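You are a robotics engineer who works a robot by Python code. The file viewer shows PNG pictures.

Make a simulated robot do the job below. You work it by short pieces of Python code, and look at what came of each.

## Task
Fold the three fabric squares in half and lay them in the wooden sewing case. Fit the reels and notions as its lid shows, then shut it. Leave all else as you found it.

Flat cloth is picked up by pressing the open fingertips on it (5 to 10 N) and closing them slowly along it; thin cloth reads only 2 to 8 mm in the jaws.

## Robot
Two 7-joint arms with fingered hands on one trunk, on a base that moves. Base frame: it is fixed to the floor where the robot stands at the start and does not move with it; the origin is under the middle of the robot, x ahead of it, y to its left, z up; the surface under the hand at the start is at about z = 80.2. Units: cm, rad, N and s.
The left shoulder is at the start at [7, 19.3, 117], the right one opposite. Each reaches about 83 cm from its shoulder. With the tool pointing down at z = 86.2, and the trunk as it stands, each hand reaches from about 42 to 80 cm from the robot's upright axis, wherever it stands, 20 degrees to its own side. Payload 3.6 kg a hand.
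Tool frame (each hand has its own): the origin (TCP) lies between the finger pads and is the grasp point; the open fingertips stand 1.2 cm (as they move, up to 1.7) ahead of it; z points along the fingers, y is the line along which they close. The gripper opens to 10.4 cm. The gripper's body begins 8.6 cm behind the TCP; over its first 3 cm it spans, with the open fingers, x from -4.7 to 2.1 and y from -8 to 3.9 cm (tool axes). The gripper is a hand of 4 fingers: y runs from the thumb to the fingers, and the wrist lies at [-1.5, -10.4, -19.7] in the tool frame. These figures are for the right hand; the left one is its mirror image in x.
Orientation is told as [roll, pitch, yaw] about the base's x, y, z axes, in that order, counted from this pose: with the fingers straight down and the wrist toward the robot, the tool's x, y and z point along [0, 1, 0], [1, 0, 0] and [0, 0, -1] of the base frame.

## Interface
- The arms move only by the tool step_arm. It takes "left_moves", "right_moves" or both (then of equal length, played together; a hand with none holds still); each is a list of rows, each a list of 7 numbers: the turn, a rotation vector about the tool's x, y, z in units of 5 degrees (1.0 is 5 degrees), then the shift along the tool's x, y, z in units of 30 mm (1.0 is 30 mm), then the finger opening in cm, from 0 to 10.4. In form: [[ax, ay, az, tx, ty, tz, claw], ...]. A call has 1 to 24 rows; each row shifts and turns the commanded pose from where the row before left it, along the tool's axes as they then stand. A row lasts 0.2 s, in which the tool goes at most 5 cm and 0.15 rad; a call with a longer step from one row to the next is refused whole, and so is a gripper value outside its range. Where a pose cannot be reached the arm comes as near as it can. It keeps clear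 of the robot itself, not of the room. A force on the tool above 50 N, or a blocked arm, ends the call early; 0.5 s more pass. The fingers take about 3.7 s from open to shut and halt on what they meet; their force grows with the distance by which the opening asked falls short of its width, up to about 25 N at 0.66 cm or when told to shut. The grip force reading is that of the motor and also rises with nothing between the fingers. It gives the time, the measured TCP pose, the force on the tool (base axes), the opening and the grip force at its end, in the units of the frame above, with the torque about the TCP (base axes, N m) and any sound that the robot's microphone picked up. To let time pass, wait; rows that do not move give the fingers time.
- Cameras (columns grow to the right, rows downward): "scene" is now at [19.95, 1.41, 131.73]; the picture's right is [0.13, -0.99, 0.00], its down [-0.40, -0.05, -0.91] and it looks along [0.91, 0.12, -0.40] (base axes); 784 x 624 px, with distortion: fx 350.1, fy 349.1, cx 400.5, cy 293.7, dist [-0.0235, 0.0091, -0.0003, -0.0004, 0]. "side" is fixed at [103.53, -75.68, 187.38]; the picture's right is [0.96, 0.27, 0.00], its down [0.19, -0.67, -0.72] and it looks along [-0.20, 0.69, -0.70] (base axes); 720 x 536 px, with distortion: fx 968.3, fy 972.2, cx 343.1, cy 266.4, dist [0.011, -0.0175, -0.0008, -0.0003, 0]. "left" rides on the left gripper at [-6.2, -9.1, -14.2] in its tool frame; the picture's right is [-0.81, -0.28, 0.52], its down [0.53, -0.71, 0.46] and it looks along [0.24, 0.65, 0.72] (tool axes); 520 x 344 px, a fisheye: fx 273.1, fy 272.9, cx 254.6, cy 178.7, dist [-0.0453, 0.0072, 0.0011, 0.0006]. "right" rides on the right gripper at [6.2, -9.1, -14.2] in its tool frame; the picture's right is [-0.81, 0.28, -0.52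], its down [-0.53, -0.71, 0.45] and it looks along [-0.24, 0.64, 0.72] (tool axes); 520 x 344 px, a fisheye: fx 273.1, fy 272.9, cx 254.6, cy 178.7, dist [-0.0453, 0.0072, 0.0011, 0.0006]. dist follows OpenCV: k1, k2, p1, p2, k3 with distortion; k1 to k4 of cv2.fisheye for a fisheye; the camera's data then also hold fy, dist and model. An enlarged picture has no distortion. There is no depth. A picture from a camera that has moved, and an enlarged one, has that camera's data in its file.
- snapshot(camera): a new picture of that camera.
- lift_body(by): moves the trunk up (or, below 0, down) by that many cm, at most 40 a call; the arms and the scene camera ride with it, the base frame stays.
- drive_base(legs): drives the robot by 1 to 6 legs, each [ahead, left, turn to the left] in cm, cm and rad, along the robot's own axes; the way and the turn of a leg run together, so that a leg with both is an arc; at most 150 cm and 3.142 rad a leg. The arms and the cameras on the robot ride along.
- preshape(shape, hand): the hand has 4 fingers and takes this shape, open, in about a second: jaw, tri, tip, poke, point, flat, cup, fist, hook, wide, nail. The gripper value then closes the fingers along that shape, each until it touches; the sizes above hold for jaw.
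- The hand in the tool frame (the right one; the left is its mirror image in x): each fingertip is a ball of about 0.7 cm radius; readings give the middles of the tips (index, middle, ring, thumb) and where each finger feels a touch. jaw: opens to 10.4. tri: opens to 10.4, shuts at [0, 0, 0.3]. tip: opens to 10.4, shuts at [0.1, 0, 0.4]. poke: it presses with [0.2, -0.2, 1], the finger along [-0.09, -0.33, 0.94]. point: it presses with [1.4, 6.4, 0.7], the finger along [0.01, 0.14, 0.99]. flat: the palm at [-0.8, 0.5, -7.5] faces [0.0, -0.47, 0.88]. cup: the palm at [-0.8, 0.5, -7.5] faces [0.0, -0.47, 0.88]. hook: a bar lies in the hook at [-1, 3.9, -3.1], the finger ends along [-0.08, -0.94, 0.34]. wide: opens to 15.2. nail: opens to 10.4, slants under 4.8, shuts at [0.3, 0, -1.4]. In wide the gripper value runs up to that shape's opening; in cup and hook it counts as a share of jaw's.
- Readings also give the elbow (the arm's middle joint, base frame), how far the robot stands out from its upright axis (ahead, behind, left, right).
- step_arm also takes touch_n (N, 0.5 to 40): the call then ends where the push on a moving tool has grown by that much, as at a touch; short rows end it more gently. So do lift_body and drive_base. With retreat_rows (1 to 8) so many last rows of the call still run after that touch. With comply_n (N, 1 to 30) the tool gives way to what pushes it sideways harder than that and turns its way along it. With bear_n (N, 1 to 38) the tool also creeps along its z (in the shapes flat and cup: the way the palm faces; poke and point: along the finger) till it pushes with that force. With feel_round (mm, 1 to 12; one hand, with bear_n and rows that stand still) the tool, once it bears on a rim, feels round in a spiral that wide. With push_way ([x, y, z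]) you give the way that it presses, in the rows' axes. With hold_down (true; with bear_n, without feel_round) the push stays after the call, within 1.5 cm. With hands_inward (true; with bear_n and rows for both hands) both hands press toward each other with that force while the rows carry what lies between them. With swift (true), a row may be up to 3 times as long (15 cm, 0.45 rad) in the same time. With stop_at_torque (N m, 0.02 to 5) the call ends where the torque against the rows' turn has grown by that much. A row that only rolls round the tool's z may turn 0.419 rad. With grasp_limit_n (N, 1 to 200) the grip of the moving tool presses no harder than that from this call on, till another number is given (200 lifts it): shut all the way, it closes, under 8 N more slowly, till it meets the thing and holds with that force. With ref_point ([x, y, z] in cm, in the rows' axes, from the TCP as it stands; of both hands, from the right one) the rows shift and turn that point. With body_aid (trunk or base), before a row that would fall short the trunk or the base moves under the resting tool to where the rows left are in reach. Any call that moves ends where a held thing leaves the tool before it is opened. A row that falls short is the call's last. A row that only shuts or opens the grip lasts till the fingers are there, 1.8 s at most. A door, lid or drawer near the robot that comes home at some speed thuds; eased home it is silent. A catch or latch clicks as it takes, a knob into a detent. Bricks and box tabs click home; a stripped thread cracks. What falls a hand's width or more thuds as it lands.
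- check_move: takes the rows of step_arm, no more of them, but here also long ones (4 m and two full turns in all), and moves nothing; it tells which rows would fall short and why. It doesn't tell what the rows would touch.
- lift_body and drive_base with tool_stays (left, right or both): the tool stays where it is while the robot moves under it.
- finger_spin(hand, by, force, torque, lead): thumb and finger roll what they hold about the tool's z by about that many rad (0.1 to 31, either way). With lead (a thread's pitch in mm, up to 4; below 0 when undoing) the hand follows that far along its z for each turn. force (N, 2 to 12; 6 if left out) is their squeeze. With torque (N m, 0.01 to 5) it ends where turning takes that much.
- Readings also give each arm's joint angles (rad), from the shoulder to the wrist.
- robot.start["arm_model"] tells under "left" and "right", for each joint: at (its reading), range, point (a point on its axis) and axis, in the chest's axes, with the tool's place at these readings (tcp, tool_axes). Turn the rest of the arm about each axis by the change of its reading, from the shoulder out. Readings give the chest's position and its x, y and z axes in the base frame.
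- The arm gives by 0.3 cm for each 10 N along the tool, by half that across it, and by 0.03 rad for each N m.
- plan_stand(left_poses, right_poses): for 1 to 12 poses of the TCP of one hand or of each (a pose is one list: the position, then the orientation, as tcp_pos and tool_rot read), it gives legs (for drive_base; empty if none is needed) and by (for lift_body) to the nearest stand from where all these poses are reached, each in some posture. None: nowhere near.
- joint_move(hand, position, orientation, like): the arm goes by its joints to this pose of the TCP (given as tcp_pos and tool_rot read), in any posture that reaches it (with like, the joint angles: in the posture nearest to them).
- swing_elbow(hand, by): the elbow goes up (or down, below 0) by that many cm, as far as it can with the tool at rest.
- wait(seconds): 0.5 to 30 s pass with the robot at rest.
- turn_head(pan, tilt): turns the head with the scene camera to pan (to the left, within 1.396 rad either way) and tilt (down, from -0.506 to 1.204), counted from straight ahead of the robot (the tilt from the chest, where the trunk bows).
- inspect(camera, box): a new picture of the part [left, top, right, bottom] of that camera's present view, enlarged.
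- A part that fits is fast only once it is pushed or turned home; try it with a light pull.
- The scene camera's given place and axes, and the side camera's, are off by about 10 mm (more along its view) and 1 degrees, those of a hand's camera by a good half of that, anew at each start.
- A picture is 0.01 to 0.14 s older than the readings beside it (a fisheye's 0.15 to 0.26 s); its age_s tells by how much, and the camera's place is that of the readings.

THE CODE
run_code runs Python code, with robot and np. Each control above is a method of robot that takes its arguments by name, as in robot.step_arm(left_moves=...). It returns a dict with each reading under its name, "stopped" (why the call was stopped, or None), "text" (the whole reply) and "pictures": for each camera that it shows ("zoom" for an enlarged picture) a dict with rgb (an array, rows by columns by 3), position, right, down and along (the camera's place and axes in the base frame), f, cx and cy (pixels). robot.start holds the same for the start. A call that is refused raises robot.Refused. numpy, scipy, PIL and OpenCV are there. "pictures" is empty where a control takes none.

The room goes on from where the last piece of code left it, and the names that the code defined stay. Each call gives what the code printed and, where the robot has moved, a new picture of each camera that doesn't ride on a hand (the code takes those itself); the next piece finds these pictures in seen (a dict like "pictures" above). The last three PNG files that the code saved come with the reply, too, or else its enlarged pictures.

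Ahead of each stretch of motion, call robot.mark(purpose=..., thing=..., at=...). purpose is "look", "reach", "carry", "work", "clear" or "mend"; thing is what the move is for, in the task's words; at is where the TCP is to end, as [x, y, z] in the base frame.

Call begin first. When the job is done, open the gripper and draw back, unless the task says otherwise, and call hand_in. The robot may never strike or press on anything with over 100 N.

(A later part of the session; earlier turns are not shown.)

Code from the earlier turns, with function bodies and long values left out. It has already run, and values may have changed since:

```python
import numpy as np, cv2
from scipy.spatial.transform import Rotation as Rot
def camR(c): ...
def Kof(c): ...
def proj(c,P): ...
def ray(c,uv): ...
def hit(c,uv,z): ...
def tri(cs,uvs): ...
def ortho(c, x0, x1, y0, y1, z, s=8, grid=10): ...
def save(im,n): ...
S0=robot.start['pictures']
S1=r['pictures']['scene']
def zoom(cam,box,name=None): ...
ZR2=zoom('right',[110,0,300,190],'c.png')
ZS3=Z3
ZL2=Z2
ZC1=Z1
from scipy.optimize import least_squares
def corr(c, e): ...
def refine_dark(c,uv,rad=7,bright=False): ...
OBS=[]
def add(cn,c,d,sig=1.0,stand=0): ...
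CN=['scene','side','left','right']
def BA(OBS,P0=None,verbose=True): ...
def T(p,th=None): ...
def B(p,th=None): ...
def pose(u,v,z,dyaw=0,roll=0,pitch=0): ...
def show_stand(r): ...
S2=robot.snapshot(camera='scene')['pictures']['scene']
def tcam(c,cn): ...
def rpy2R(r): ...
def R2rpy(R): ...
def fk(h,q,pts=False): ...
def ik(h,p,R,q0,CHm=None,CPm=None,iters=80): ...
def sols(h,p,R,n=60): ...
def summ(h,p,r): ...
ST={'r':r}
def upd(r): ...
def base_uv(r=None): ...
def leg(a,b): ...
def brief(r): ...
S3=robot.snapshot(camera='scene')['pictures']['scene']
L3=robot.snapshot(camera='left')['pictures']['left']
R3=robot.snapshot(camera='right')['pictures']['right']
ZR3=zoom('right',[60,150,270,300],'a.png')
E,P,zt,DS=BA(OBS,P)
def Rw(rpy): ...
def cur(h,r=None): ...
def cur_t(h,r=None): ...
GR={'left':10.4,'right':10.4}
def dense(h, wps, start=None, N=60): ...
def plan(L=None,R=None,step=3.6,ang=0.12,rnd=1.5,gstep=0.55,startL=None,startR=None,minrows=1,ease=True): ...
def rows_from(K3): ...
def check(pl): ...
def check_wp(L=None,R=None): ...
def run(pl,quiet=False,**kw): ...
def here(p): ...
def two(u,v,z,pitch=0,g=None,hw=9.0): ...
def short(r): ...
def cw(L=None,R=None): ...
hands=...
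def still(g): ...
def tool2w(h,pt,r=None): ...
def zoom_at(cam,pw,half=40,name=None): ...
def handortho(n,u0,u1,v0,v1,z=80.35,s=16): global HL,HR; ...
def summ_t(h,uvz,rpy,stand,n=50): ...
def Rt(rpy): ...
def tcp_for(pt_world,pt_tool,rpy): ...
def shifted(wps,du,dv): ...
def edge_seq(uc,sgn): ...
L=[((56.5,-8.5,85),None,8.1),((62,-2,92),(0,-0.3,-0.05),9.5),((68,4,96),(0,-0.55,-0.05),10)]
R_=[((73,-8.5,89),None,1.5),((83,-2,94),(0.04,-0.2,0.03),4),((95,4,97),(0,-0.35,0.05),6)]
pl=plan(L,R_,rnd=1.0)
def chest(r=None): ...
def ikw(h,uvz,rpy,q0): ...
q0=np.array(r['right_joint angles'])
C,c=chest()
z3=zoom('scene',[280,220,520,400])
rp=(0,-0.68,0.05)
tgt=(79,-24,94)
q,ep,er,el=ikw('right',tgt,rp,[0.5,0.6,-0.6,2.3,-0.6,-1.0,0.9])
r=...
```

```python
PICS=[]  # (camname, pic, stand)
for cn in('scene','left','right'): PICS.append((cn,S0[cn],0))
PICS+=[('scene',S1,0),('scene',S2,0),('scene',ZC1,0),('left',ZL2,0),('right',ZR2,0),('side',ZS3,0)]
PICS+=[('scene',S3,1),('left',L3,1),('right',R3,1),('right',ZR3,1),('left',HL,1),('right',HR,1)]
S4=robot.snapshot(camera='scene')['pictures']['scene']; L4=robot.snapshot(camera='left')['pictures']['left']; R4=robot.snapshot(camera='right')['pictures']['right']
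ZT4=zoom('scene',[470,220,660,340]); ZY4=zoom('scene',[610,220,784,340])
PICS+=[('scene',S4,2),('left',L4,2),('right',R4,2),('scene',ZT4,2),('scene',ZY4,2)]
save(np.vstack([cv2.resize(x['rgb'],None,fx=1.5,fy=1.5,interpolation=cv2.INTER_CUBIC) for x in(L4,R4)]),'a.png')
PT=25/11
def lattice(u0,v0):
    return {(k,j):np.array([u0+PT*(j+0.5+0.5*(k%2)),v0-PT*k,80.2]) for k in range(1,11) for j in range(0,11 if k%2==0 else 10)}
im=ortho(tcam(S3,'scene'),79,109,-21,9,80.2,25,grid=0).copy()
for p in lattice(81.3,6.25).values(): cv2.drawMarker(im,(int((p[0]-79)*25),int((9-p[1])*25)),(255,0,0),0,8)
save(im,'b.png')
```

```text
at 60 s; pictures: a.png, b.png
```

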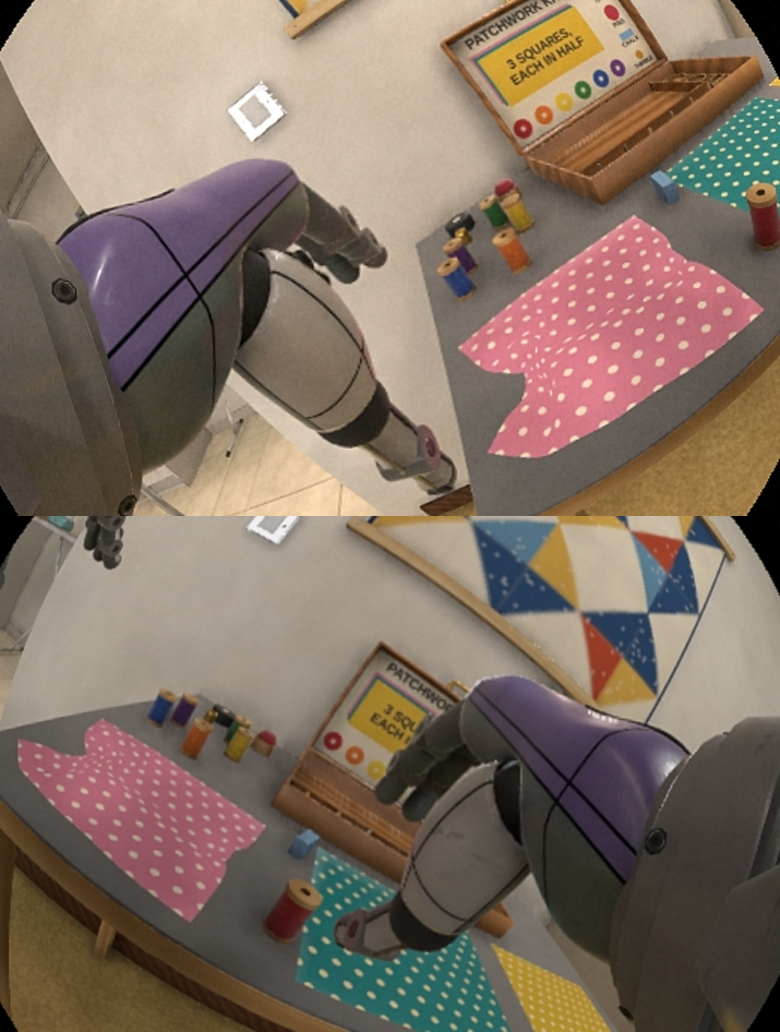

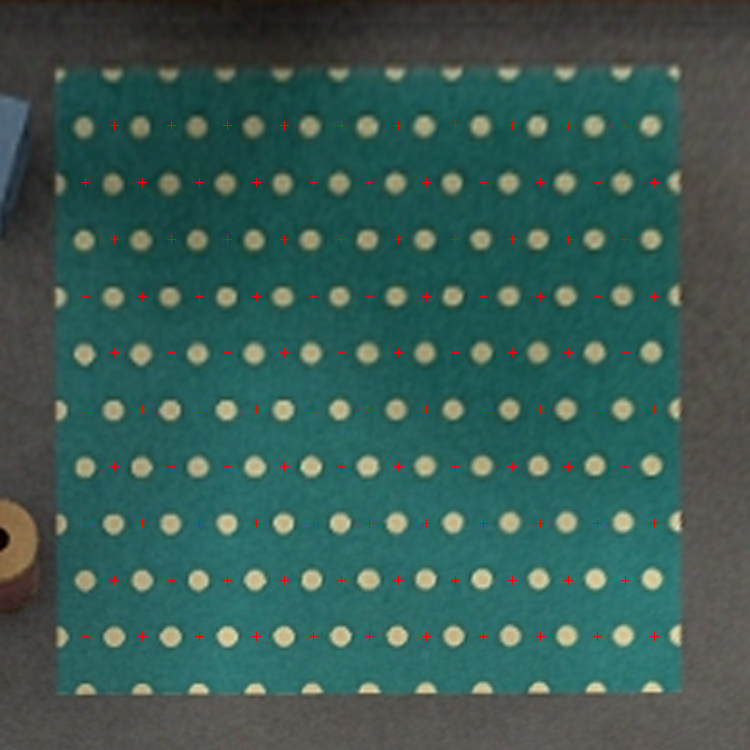

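```python
from scipy import ndimage as ndi
def latt(): return np.array([[ (j+0.5 if k%2 else j+1.0),-k] for k in range(1,11) for j in range(11 if k%2 else 10)],float)
LAT=latt()
def dots_in(cn,pic,u0,v0,col):
    s=20; c=tcam(pic,cn); im=ortho(c,u0-1,u0+26,v0-26,v0+1,80.2,s,grid=0).astype('f4')
    out=[]
    for a,bq in LAT:
        p=np.array([u0+a*PT,v0+bq*PT,80.2]); uv=proj(c,[p,p+[0.42,0,0],p+[0,0.42,0]])
        H,W=pic['rgb'].shape[:2]
        if not(8<uv[0,0]<W-8 and 8<uv[0,1]<H-8): continue
        sv=np.linalg.svd(uv[1:]-uv[0])[1]
        if sv[1]<1.2: continue
        x,y=(p[0]-u0+1)*s,(v0+1-p[1])*s; ok=True
        for it in range(4):
            xi,yi=int(round(x)),int(round(y))
            if xi<19 or yi<19 or xi>im.shape[1]-20 or yi>im.shape[0]-20: ok=False;break
            pa=im[yi-18:yi+19,xi-18:xi+19]; yy,xx=np.mgrid[-18:19,-18:19]; rr=np.hypot(xx,yy)
            ch=pa[...,0] if col=='t' else pa[...,2]
            lo,hi=np.median(ch[(rr>15)&(rr<18.5)]),ch[rr<14].max()
            if hi-lo<30: ok=False;break
            w=np.clip((ch-lo)/(hi-lo)-0.35,0,0.3)*(rr<(18 if it<2 else 14))
            if w.sum()==0: ok=False;break
            x,y=xi+(w*xx).sum()/w.sum(),yi+(w*yy).sum()/w.sum()
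        if not ok: continue
        ring=pa[(rr>14.5)&(rr<18.5)]
        good=(ring[:,1]>ring[:,0]*1.4) if col=='t' else (ring[:,0]>ring[:,2]*1.9)
        area=(w>0.15).sum()/s/s
        if good.mean()<0.97 or not 0.3<area<0.95: continue
        q=np.array([u0-1+x/s,v0+1-y/s,80.2])
        if np.linalg.norm(q-p)>0.8: continue
        out.append((a,bq,proj(c,q)[0],np.sqrt(sv[0]*sv[1])/0.42))
    return out
DOTS=[]
def add_dots(cn,pic,st,cols=('t','y')):
    for col,u0 in(('t',81.25),('y',111.2)):
        if col not in cols: continue
        d=dots_in(cn,pic,u0,6.4,col)
        if len(d)>=4: DOTS.append((cn,pic,st,col,np.array([x[:2] for x in d]),np.array([x[2] for x in d]),np.array([x[3] for x in d])))
        print(cn,st,col,len(d),end='; ')
for cn,pic,st in PICS: add_dots(cn,pic,st)
def BA2(P0,sig_st=0.3,verbose=True):
    names=sorted(set(o[2] for o in OBS)); idx={n:i for i,n in enumerate(names)}
    Pi={n:(P0[n] if n in P0 else hit([o for o in OBS if o[2]==n][0][1],[o for o in OBS if o[2]==n][0][3],82)[0]) for n in names}
    ns=max(max(o[5] for o in OBS),max(d[2] for d in DOTS))
    groups={}
    for o in OBS: groups.setdefault(id(o[1]),[]).append(o)
    pids=sorted(set([id(d[1]) for d in DOTS])|set(groups)); 
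    x0=np.r_[np.concatenate([E[n] for n in CN]),80.2,81.25,6.4,0,111.2,6.4,0,PT,np.zeros(3*ns),np.concatenate([Pi[n] for n in names])]
    o0=32+3*ns
    def stt(Q,s,x):
        if s==0: return Q
        dx,dy,dt=x[32+3*(s-1):35+3*(s-1)]
        return (Q-[90,-20,0])@Rot.from_rotvec([0,0,dt]).as_matrix().T+[90+dx,-20+dy,0]
    def f(x,det=False):
        Ee={n:x[6*i:6*i+6] for i,n in enumerate(CN)}; Pts=x[o0:].reshape(-1,3); res=[]; D=[]
        for g in groups.values():
            c=corr(g[0][1],Ee[g[0][0]]); Q=stt(Pts[[idx[o[2]] for o in g]],g[0][5],x)
            e=proj(c,Q)-np.array([o[3] for o in g]); res.append((e/np.array([o[4] for o in g])[:,None]).ravel())
            if det: D+=[(o[0],o[2],np.round(ee,1).tolist()) for o,ee in zip(g,e) if np.abs(ee).max()>2.5*o[4]]
        for cn,pic,st,col,ab,uv,sc in DOTS:
            u0,v0,an=x[25:28] if col=='t' else x[28:31]
            Q=np.c_[ab*x[31],np.zeros(len(ab))]@Rot.from_rotvec([0,0,an]).as_matrix().T+[u0,v0,x[24]]
            e=(proj(corr(pic,Ee[cn]),stt(B(Q),st,x))-uv)/sc[:,None]
            res.append((e/(0.04*np.sqrt(len(ab)/6))).ravel())
            if det: D.append((cn,st,col,len(ab),np.round(e.mean(0),2).tolist(),round(float(e.std()),3)))
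        for n in CN:
            k=1 if n in('scene','side') else 0.6
            res.append(Ee[n][:3]/(0.012*k)); res.append(Ee[n][3:]/(np.array([0.7,0.7,1.2])*k))
        res.append([(x[24]-80.25)/0.1])
        res.append(x[32:o0]/np.tile([sig_st,sig_st,sig_st/100],ns))
        res.append([(Pts[idx[n],2]-x[24])/0.03 for n in names if len(n)==3 and n[0] in 'pty' and n[1] in 'BF'])
        zs=[Pts[idx[n],2] for n in ['red','orange','yellow','green','blue','purple'] if n in idx]; res.append((np.array(zs)-np.mean(zs))/0.03)
        zs=[Pts[idx[n],2] for n in names if n.startswith('peg')]; res.append((np.array(zs)-np.mean(zs))/0.03)
        if det: return D
        return np.concatenate([np.ravel(a) for a in res])
    s=least_squares(f,x0,loss='soft_l1',f_scale=2,x_scale='jac',max_nfev=25)
    x=s.x; Ee={n:x[6*i:6*i+6] for i,n in enumerate(CN)}; Pp={n:x[o0:].reshape(-1,3)[idx[n]] for n in names}
    if verbose:
        print('\ncost',s.cost,'zt',x[24],'latt',np.round(x[25:32],3),'stands',np.round(x[32:o0],3))
        for n in CN: print(n,np.round(np.degrees(Ee[n][:3]),2),np.round(Ee[n][3:],2))
        for d in f(x,True): print(d)
    return Ee,Pp,x[24],x[32:o0]
E2,P2,zt2,DS2=BA2(P)
```

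```text
scene 0 t 7; scene 0 y 0; left 0 t 13; left 0 y 0; right 0 t 11; right 0 y 0; scene 0 t 16; scene 0 y 0; scene 0 t 54; scene 0 y 0; scene 0 t 91; scene 0 y 35; left 0 t 79; left 0 y 100; right 0 t 17; right 0 y 11; side 0 t 1; side 0 y 0; scene 1 t 105; scene 1 y 98; left 1 t 4; left 1 y 0; right 1 t 51; right 1 y 4; right 1 t 51; right 1 y 4; left 1 t 2; left 1 y 0; right 1 t 20; right 1 y 0; scene 2 t 46; scene 2 y 62; left 2 t 8; left 2 y 0; right 2 t 21; right 2 y 0; scene 2 t 48; scene 2 y 9; scene 2 t 6; scene 2 y 99; 
cost 210.18579226082326 zt 80.51650688040782 latt [8.12770e+01 6.52800e+00 3.00000e-03 1.11208e+02 6.61400e+00 4.00000e-03
 2.26700e+00] stands [ 0.096 -0.026 -0.     0.013 -0.12   0.001]
scene [-0.23  0.37 -0.04] [ 0.8  -0.54  0.46]
side [-0.01 -0.12 -0.6 ] [ 0.1  -0.15  0.58]
left [-0.   -0.35  0.01] [-0.43 -0.21  0.11]
right [-0.36 -0.4  -0.08] [ 0.57 -0.07 -0.9 ]
('left', 'pegO', [-0.6, -2.5])
('left', 'pegG', [-2.6, -1.3])
('scene', 'blue', [0.4, 3.9])
('scene', 0, 't', 7, [0.03, 0.01], 0.019)
('left', 0, 't', 13, [0.01, 0.07], 0.031)
('right', 0, 't', 11, [0.08, 0.07], 0.029)
('scene', 0, 't', 16, [0.04, 0.06], 0.016)
('scene', 0, 't', 54, [-0.0, 0.03], 0.024)
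('scene', 0, 't', 91, [-0.02, -0.02], 0.009)
('scene', 0, 'y', 35, [-0.02, -0.04], 0.012)
('left', 0, 't', 79, [-0.04, -0.02], 0.02)
('left', 0, 'y', 100, [0.02, -0.0], 0.021)
('right', 0, 't', 17, [-0.04, -0.05], 0.018)
('right', 0, 'y', 11, [-0.01, -0.02], 0.009)
('scene', 1, 't', 105, [0.02, -0.02], 0.027)
('scene', 1, 'y', 98, [-0.01, -0.01], 0.012)
('left', 1, 't', 4, [0.07, -0.01], 0.039)
('right', 1, 't', 51, [0.03, 0.03], 0.016)
('right', 1, 'y', 4, [0.02, 0.05], 0.017)
('right', 1, 't', 51, [-0.03, -0.03], 0.014)
('right', 1, 'y', 4, [-0.06, -0.02], 0.024)
('right', 1, 't', 20, [0.01, -0.01], 0.016)
('scene', 2, 't', 46, [0.05, 0.05], 0.017)
('scene', 2, 'y', 62, [0.05, 0.05], 0.015)
('left', 2, 't', 8, [0.0, 0.02], 0.017)
('right', 2, 't', 21, [0.0, -0.01], 0.037)
('scene', 2, 't', 48, [-0.02, -0.03], 0.013)
('scene', 2, 'y', 9, [-0.01, -0.04], 0.015)
('scene', 2, 't', 6, [-0.03, -0.01], 0.014)
('scene', 2, 'y', 99, [-0.03, -0.03], 0.012)
at 60 s; pictures: none, as the robot has not moved
```

```python
E,P,zt=E2,P2,zt2; DS=np.zeros(3)
for n in P: print(n,np.round(T(P[n]),2),end='; ')
ze=zoom('scene',[300,290,480,370]); zl=zoom_at('left',B([66,-21,80.2]),60); zr=zoom_at('right',B([64,-21,80.2]),70)
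save(np.vstack([ortho(tcam(z,n),46,78,-25,-12,80.2,30,grid=1) for z,n in((ze,'scene'),(zl,'left'),(zr,'right'))]),'a.png')
```

```text
baseO [82.07 12.83 81.38]; baseR [76.96 12.85 81.34]; baseY [87.15 12.89 81.35]; blue [52.98 10.81 85.04]; cFL [73.53  9.02 84.42]; cFR [113.66   9.51  84.48]; divB [105.23  33.21  83.09]; divC [105.48  16.72  82.85]; divL [74.   16.47 82.98]; dotP [102.37  37.44  87.88]; dotR [76.83 37.42 87.78]; flBL [75.52 19.86 91.12]; green [62.28 23.19 85.03]; hanL [ 89.7   38.92 108.96]; hanR [ 97.67  38.95 108.95]; lidBL [73.26 34.2  84.45]; lidTL [ 73.36  36.97 109.14]; orange [60.39  8.71 85.04]; pBL [51.34  6.28 80.52]; pBR [76.26  6.43 80.49]; pFL [ 51.48 -18.52  80.51]; pFR [ 76.31 -18.48  80.51]; pegB [97.33 12.9  83.91]; pegG [92.22 12.9  83.9 ]; pegO [82.   12.88 83.89]; pegP [102.42  12.93  83.9 ]; pegR [76.94 12.86 83.89]; pegY [87.13 12.87 83.91]; post [109.47  12.94  82.73]; purple [54.6  16.07 85.04]; red [ 79.18 -13.84  85.04]; ringP [109.52  23.16  81.9 ]; ringT [109.61  29.9   81.77]; tBL [81.28  6.46 80.5 ]; tBR [106.23   6.49  80.51]; tFL [ 81.34 -18.33  80.52]; tFR [106.1  -18.43  80.51]; tape [56.89 31.23 82.56]; yBL [111.18   6.51  80.52]; yBR [136.2    6.67  80.52]; yFL [111.24 -18.28  80.52]; yFR [135.02 -17.93  80.52]; yellow [64.49 17.58 85.04];
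at 60 s; pictures: a.png
```

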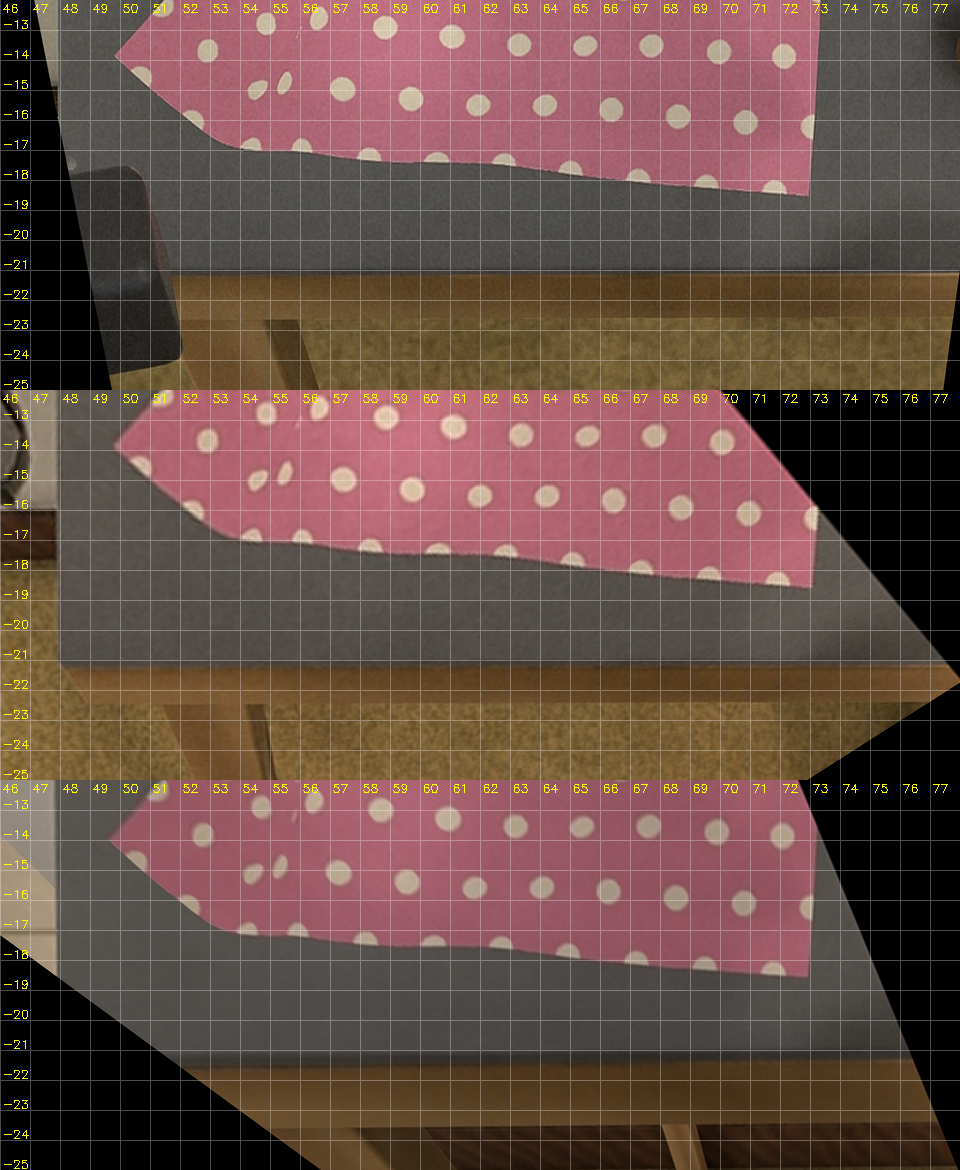

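```python
TE=-21.15
GR['left']=10; GR['right']=6
th=-0.68; yw=0.08
rpL=(0,th,-yw); rpR=(0,th,yw)
def fing(u,v,z,rp,w): return tcp_for((u,v,z),(0,w/2+0.7,0.4),rp)
aL=fing(53.4,-14.0,81.8,rpL,10); aR=fing(70.2,-15.6,81.8,rpR,10)
bL=Rt(rpL)@[0,0,-1.]; bR=Rt(rpR)@[0,0,-1.]
L=[(aL+bL*6+[0,0,3],rpL,10),(aL+bL*1.5+[0,0,0.8],rpL,10),(aL,rpL,10)]
R_=[(aR+bR*6+[0.5,0,3],rpR,9.5),(aR+bR*1.5+[0,0,0.8],rpR,10),(aR,rpR,10)]
pl=plan(L,R_,step=2.5,rnd=0.8); c=robot.check_move(left_moves=pl[0]['left'],right_moves=pl[0]['right']); print(c['text'])
for h,rp in(('left',rpL),('right',rpR)):
    print(h,[np.round(k[:3]+Rt(k[3:6])@[0,-k[6]/2-0.8,0.3],1).tolist() for k in pl[1][h]])
robot.mark(purpose='reach',thing='pink fabric square',at=list(B(aL)))
if 'short' not in c['text']:
    r=run(pl,touch_n=None) if False else run(pl)
    hands('a.png')
```

```text
every row is in reach
left fingertips at the last pose, as now bent (base frame): [[48.5, -27.6, 81.7], [47.0, -26.9, 81.8], [45.3, -26.5, 82.0], [45.0, -35.7, 74.8]]
right fingertips at the last pose, as now bent (base frame): [[62.9, -34.7, 80.5], [64.6, -35.0, 80.5], [66.1, -35.5, 80.8], [62.5, -40.5, 76.0]]
left [[51.4, -24.6, 92.2], [51.5, -24.7, 91.7], [51.6, -24.9, 90.5], [51.7, -25.3, 89.0], [51.9, -25.6, 87.5], [52.0, -25.9, 86.1], [52.1, -26.2, 84.6], [52.3, -26.6, 83.1], [52.4, -26.3, 81.4], [52.5, -25.2, 79.3], [52.6, -24.2, 77.2], [52.6, -23.4, 75.5], [52.7, -23.0, 74.6]]
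right [[79.1, -26.8, 91.4], [78.6, -26.9, 90.9], [77.8, -27.1, 89.8], [76.7, -27.3, 88.5], [75.6, -27.5, 87.2], [74.5, -27.6, 85.8], [73.4, -27.8, 84.5], [72.3, -28.0, 83.2], [71.6, -27.7, 81.5], [71.3, -26.7, 79.4], [71.1, -25.8, 77.2], [71.0, -25.0, 75.5], [70.9, -24.6, 74.6]]
t=63.2 stopped=None base=[ 64.826 -71.198   1.585]
 l uvz=[ 53.01 -18.64  78.57] rpy=[-0.002 -0.682 -0.077] F=[ 0.8 -1.5 -1.5] w=9.71 gf=0.0 elbow=[ 37. -65.  87.] q=[ 0.38  0.3  -0.42  1.91 -0.6  -0.53  0.85]
 r uvz=[ 70.58 -20.33  78.51] rpy=[-0.004 -0.674  0.079] F=[ 0.1 -0.2  0.3] w=9.69 gf=0.1 elbow=[ 96. -58.  89.] q=[ 0.61  0.48 -0.88  1.92 -0.82 -0.91  1.31]
left joints allow a turn about the tool's z of: [1.92, -0.349] | right joints allow a turn about the tool's z of: [1.745, -2.094] | chest position: [45.34, -80.54, 118.08]
at 63 s; pictures: scene, side, a.png
```

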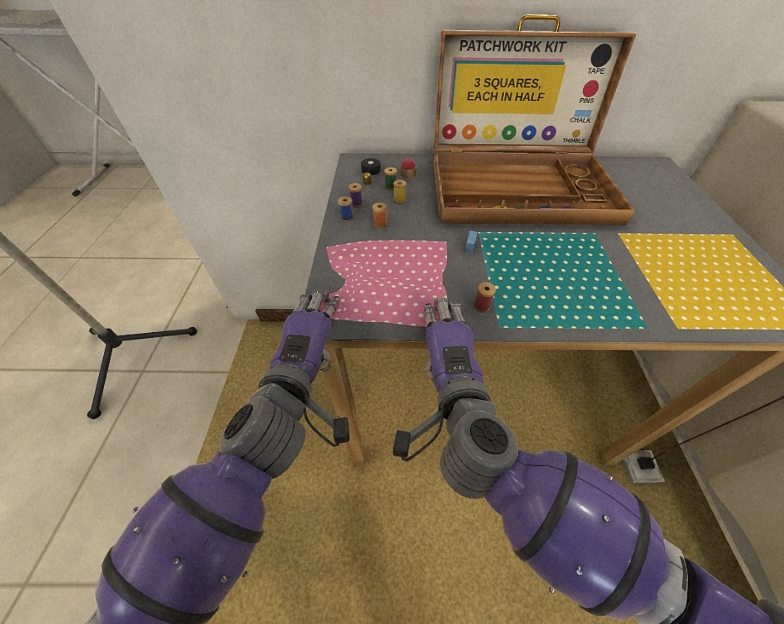

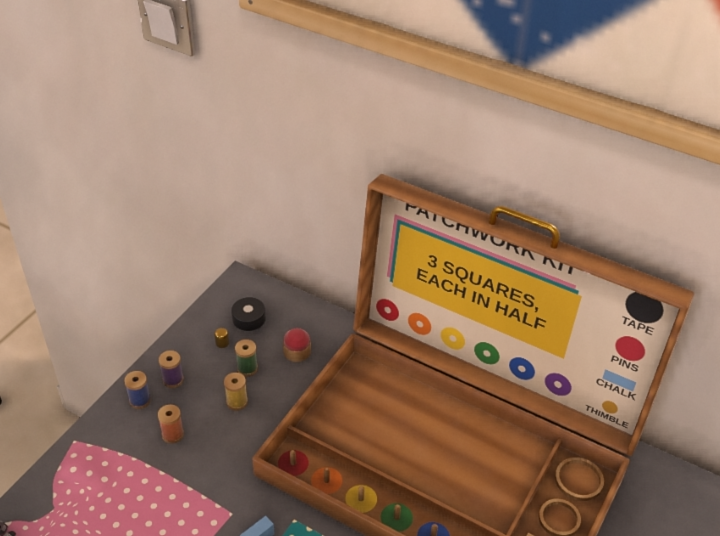

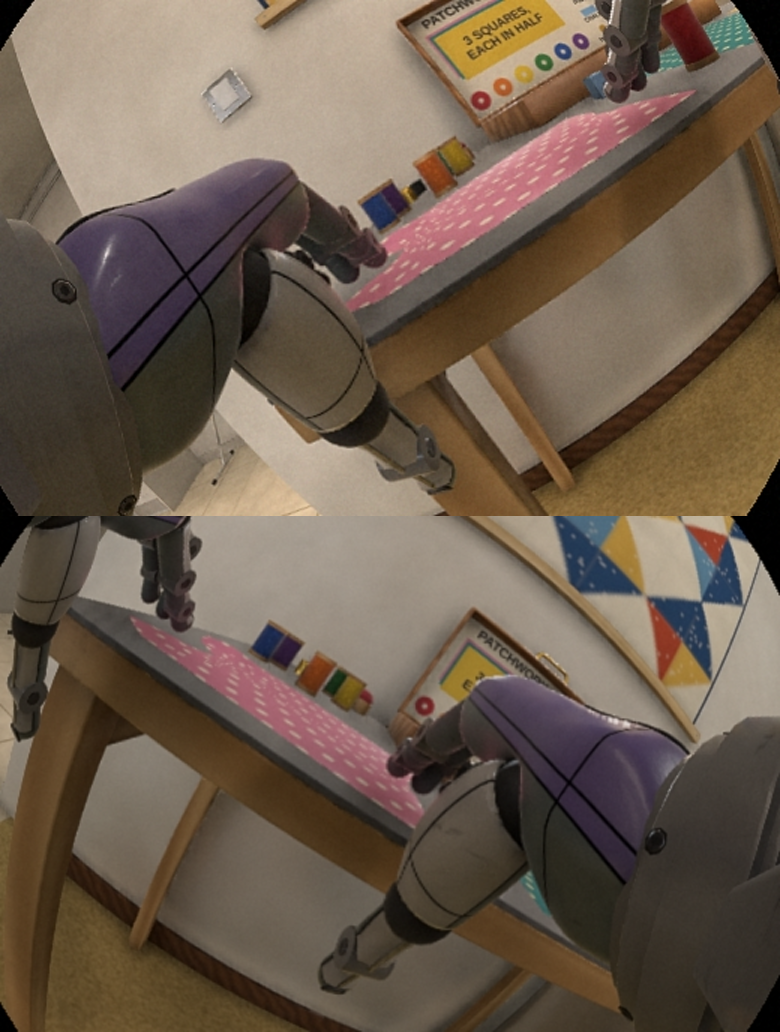

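```python
robot.mark(purpose='work',thing='pink fabric square',at=list(B([52.7,-25,77.9])))
def dirrow(h,d,g):
    p,R=cur(h); t=R.T@B(d)/3; return [0,0,0,float(t[0]),float(t[1]),float(t[2]),float(g)]
down=[0,float(-np.sin(-th)),float(np.cos(th))]
rl=[dirrow('left',[0,0,-0.25],10)]*2+[still(10)]*3; rr=[dirrow('right',[0,0,-0.25],10)]*2+[still(10)]*3
r=upd(robot.step_arm(left_moves=rl,right_moves=rr,bear_n=4,push_way=down)); brief(r)
if not r['stopped']:
    n=10
    rl=[dirrow('left',np.array([-0.3,-6.2,0])/n,10)]*n; rr=[dirrow('right',np.array([1.2,-4.6,0])/n,10)]*n
    r=upd(robot.step_arm(left_moves=rl,right_moves=rr,bear_n=4,push_way=down)); brief(r)
hands('a.png')
z3=zoom('scene',[280,220,520,400],'b.png')
save(ortho(tcam(z3,'scene'),46,82,-27,8,80.4,22,grid=2.5),'c.png')
```

```text
t=64.7 stopped=None base=[ 64.826 -71.198   1.585]
 l uvz=[ 53.04 -18.73  77.57] rpy=[-0.002 -0.691 -0.077] F=[-0.1 -3.   3.6] w=9.80 gf=0.0 elbow=[ 38. -66.  87.] q=[ 0.37  0.26 -0.39  1.87 -0.65 -0.47  0.87]
 r uvz=[ 70.57 -20.39  77.49] rpy=[-0.003 -0.681  0.077] F=[ 0.  -0.8  3.4] w=9.80 gf=0.0 elbow=[ 96. -59.  89.] q=[ 0.6   0.47 -0.88  1.88 -0.86 -0.88  1.35]
left_mean force: [-0.81, -2.79, 2.85] | right_mean force: [-0.1, -0.63, 1.89] | left joints allow a turn about the tool's z of: [1.92, -0.349] | right joints allow a turn about the tool's z of: [1.745, -2.094] | chest position: [45.32, -80.62, 118.09]
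t=67.2 stopped=None base=[ 64.826 -71.198   1.585]
 l uvz=[ 52.75 -24.8   77.6 ] rpy=[ 0.002 -0.691 -0.079] F=[0.8 0.9 4. ] w=9.74 gf=0.2 elbow=[ 38. -72.  88.] q=[ 0.16  0.26 -0.35  2.02 -0.73 -0.44  0.87]
 r uvz=[ 71.74 -24.77  77.55] rpy=[-0.002 -0.688  0.087] F=[-1.   1.6  4.4] w=9.77 gf=0.0 elbow=[ 98. -62.  89.] q=[ 0.47  0.54 -0.87  2.   -0.95 -0.89  1.39]
left joints allow a turn about the tool's z of: [2.094, -0.175] | right joints allow a turn about the tool's z of: [1.222, -2.269] | chest position: [45.32, -80.57, 118.08]
at 67 s; pictures: scene, side, a.png, b.png, c.png
```

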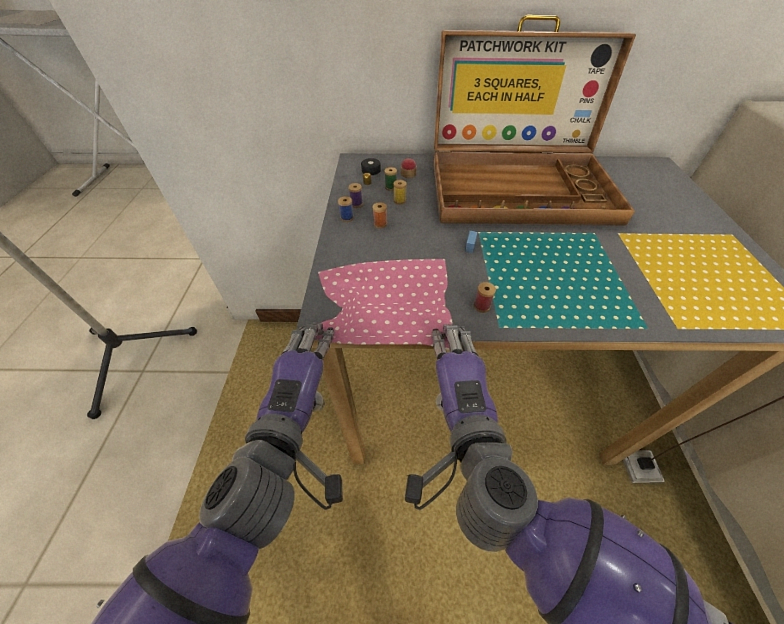

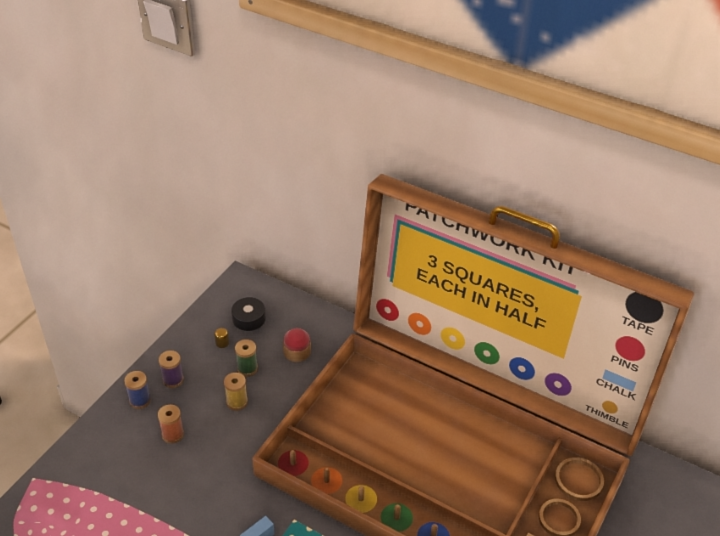

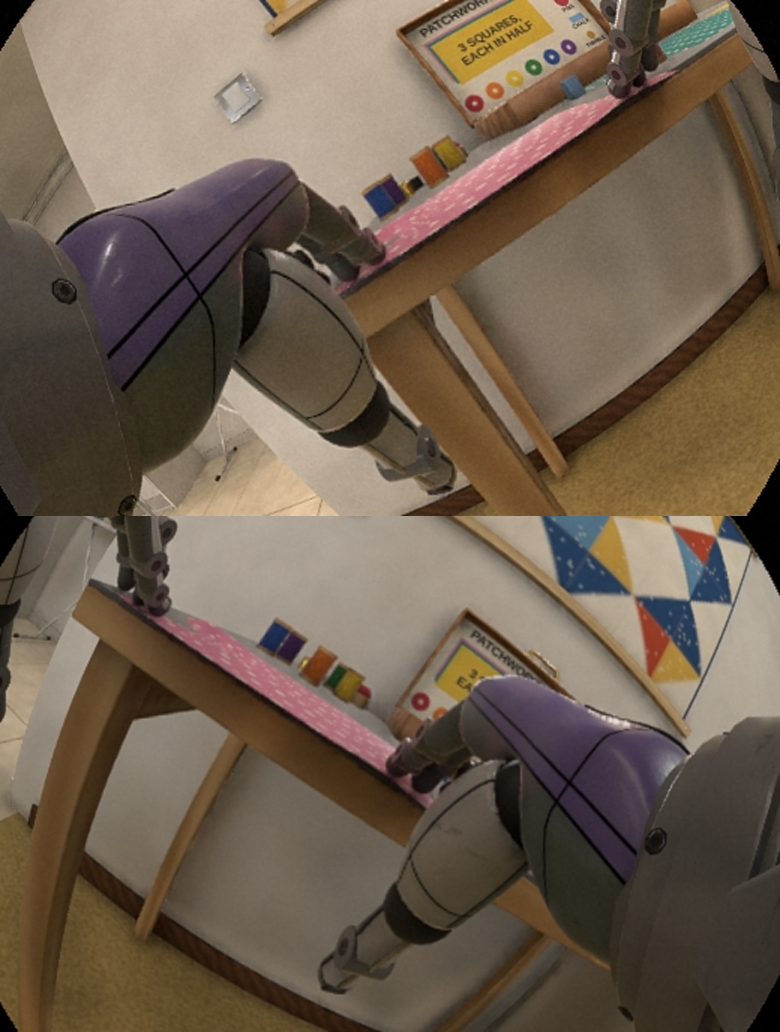

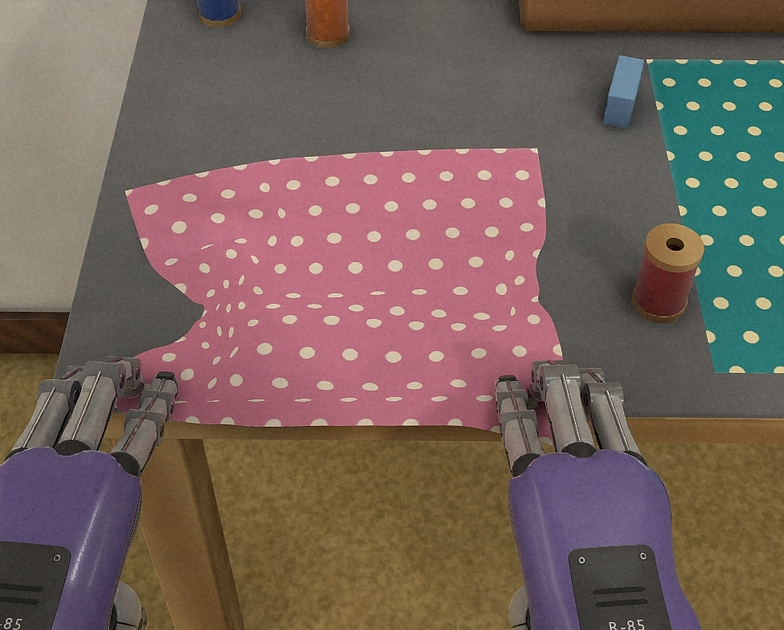

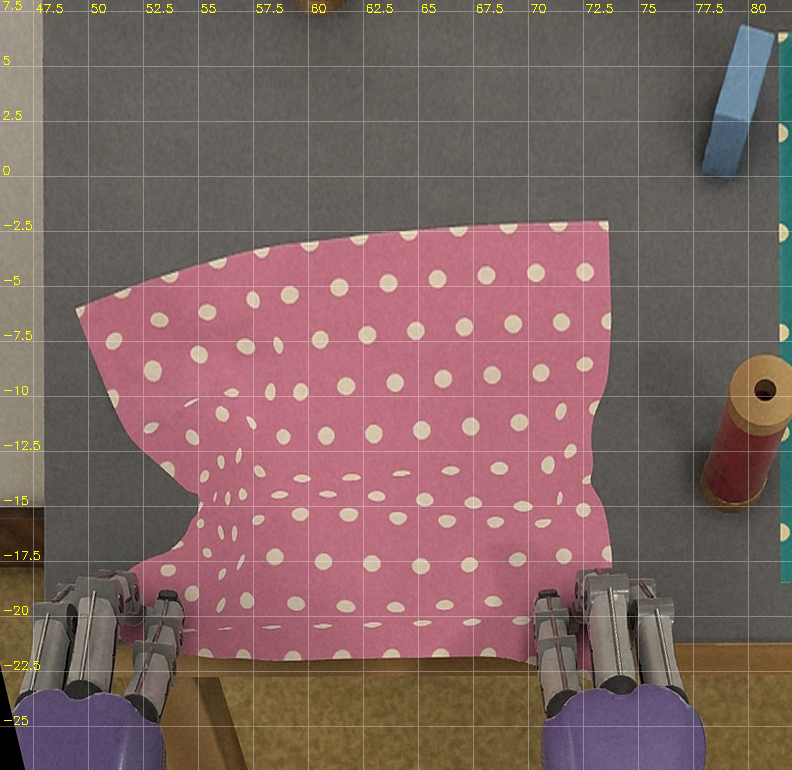

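```python
z1=zoom_at('right',B([55,-21,80.3]),45,'a.png'); z2=zoom_at('left',B([70,-21,80.3]),45,'b.png')
z3=zoom_at('right',B([66,-21,80.3]),70); z4=zoom_at('left',B([57,-21,80.3]),70); save(np.hstack([z4['rgb'],z3['rgb']]),'c.png')
r=ST['r']
for h in('left','right'): print([np.round(T(tool2w(h,t)),2).tolist() for t in r[h+'_fingertips']])
```

```text
[[53.81, -20.27, 81.01], [52.06, -20.0, 81.04], [50.34, -20.11, 81.16], [52.41, -29.02, 73.83]]
[[70.74, -20.26, 80.86], [72.44, -20.03, 80.85], [74.11, -20.09, 81.17], [72.12, -29.05, 73.76]]
at 67 s; pictures: a.png, b.png, c.png
```

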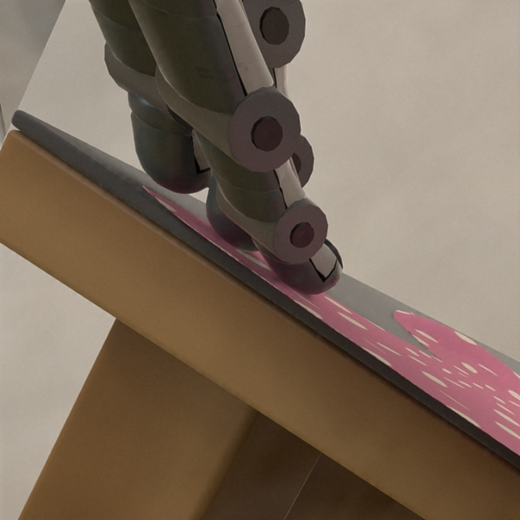

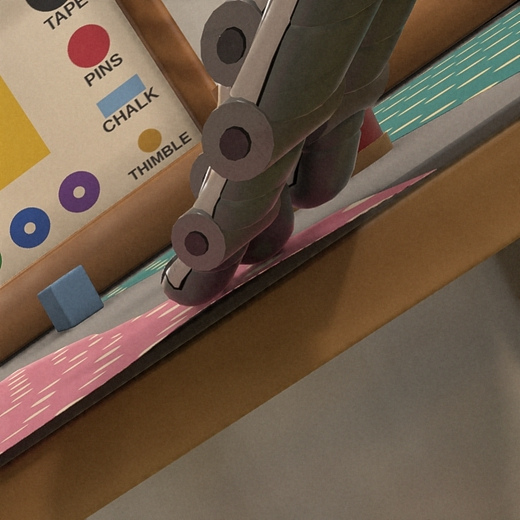

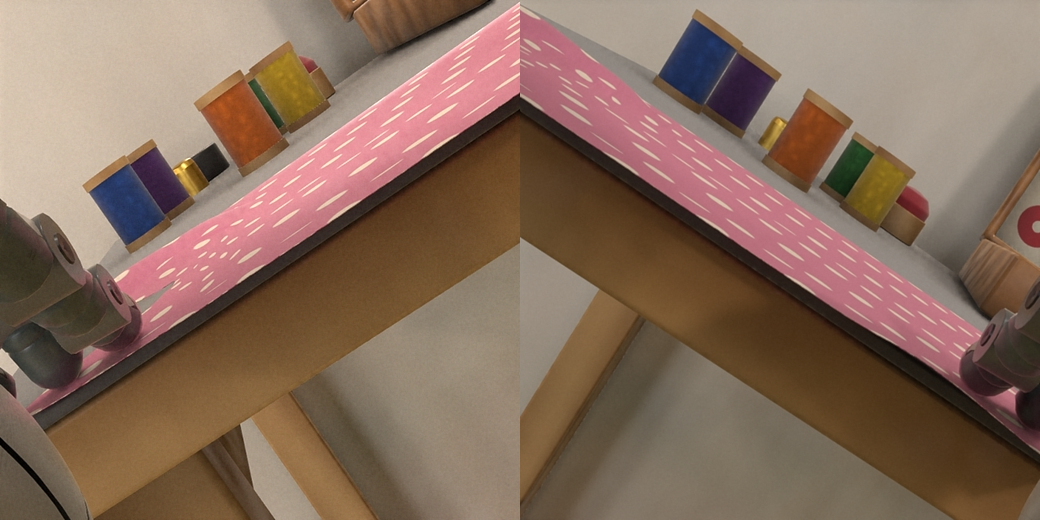

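```python
th2=-1.0
rpL2=(0,th2,-0.05); rpR2=(0,th2,0.05)
cL=fing(53.4,-21.5,81.1,rpL2,0); cR=fing(71.8,-21.5,81.0,rpR2,0); print(cL,cR)
def mid(h,c,rp):
    p,r0=cur_t(h); return ((p+c)/2+[0,-0.2,0.6],(np.array(r0)+rp)/2,8.0)
cw([(cur_t('left')[0]+[0,-0.8,0],None,10),mid('left',cL,rpL2),(cL,rpL2,4),(cL+[0,-1,3],rpL2,0),((53.4,-14,95),(0,-0.8,-0.05),0),((54,-10,110),(0,-0.6,-0.05),0)],
   [(cur_t('right')[0]+[0,-0.8,0],None,10),mid('right',cR,rpR2),(cR,rpR2,4),(cR+[0,-1,3],rpR2,0),((72,-14,95),(0,-0.8,0.05),0),((73,-10,110),(0,-0.6,0.05),0)])
```

```text
[ 53.36427489 -22.21390669  80.72709123] [ 71.83572511 -22.21390669  80.62709123]
    every row is in reach
at 67 s; pictures: scene, side
```

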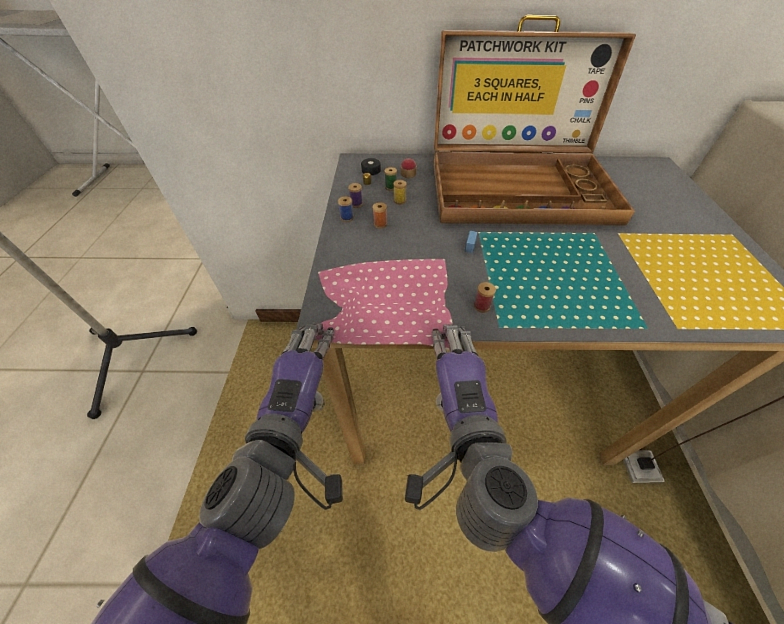

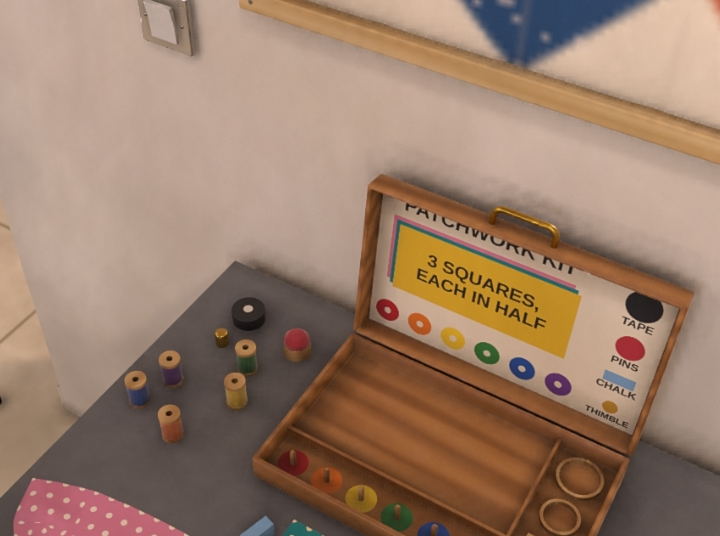

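```python
n=3
rl=[dirrow('left',np.array([0,-0.9,0])/n,10)]*n; rr=[dirrow('right',np.array([0,-0.9,0])/n,10)]*n
r=upd(robot.step_arm(left_moves=rl,right_moves=rr,bear_n=3,push_way=down)); brief(r)
robot.mark(purpose='reach',thing='pink fabric square',at=list(B(cL)))
L=[(cur_t('left')[0]+[0,0,1.2],None,10),(cL+[0,-0.8,-0.2],(0,-0.9,-0.06),7),(cL,rpL2,4.5)]
R_=[(cur_t('right')[0]+[0,0,1.2],None,10),(cR+[0,-0.8,-0.2],(0,-0.9,0.06),7),(cR,rpR2,4.5)]
pl=plan(L,R_,step=1.2,rnd=0.3)
print([np.round(k[:3]+Rt(k[3:6])@[0,k[6]/2+0.7,0.4],1).tolist() for k in pl[1]['left']])
print([np.round(k[:3]+Rt(k[3:6])@[0,-k[6]/2-0.8,0.3],1).tolist() for k in pl[1]['left']])
r=run(pl)
z1=zoom_at('right',B([54,-21.5,80.3]),55); z2=zoom_at('left',B([71,-21.5,80.3]),55); save(np.hstack([z1['rgb'],z2['rgb']]),'a.png')
z3=zoom('scene',[290,250,490,400],'b.png')
hands('c.png')
```

```text
t=68.3 stopped=None base=[ 64.826 -71.198   1.585]
 l uvz=[ 52.72 -25.72  77.65] rpy=[ 0.002 -0.691 -0.082] F=[1.4 0.8 3.9] w=9.77 gf=0.0 elbow=[ 38. -73.  88.] q=[ 0.13  0.26 -0.34  2.05 -0.74 -0.43  0.87]
 r uvz=[ 71.78 -25.68  77.62] rpy=[-0.    -0.686  0.084] F=[0.5 0.2 3.8] w=9.66 gf=0.0 elbow=[ 98. -63.  89.] q=[ 0.45  0.55 -0.87  2.02 -0.96 -0.9   1.39]
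left joints allow a turn about the tool's z of: [2.094, -0.175] | right joints allow a turn about the tool's z of: [1.222, -2.269] | chest position: [45.35, -80.59, 118.08]
[[53.1, -21.1, 81.0], [53.1, -21.1, 81.4], [53.1, -21.0, 82.2], [53.2, -20.9, 82.5], [53.3, -20.7, 82.8], [53.3, -20.6, 83.0], [53.4, -20.4, 83.3], [53.5, -20.2, 83.5], [53.5, -20.1, 83.5], [53.5, -20.2, 83.4], [53.5, -20.2, 83.3], [53.5, -20.3, 83.2], [53.5, -20.3, 83.0], [53.5, -20.3, 83.0]]
[[52.4, -30.0, 73.7], [52.4, -30.0, 74.2], [52.4, -29.8, 74.9], [52.6, -29.0, 75.3], [52.7, -28.2, 75.6], [52.9, -27.4, 76.0], [53.0, -26.6, 76.4], [53.1, -25.8, 76.8], [53.2, -25.2, 77.1], [53.2, -24.8, 77.3], [53.3, -24.4, 77.5], [53.3, -24.1, 77.7], [53.3, -23.8, 77.9], [53.3, -23.6, 78.0]]
t=72.1 stopped=None base=[ 64.826 -71.198   1.585]
 l uvz=[ 53.35 -22.29  80.41] rpy=[ 0.003 -0.986 -0.054] F=[ 0.6 -2.1 -1.6] w=4.44 gf=0.1 elbow=[ 38. -70.  87.] q=[ 0.22  0.27 -0.42  1.87 -1.72 -0.43  1.84]
 r uvz=[ 71.89 -22.28  80.37] rpy=[-0.005 -0.991  0.047] F=[0.1 0.  0. ] w=4.03 gf=0.1 elbow=[ 96. -63.  88.] q=[ 0.47  0.48 -0.86  1.84 -1.46 -0.88  1.77]
left joints allow a turn about the tool's z of: [5.061, -0.524] | right joints allow a turn about the tool's z of: [1.745, -5.061] | chest position: [45.34, -80.55, 118.05]
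at 73 s; pictures: scene, side, a.png, b.png, c.png
```

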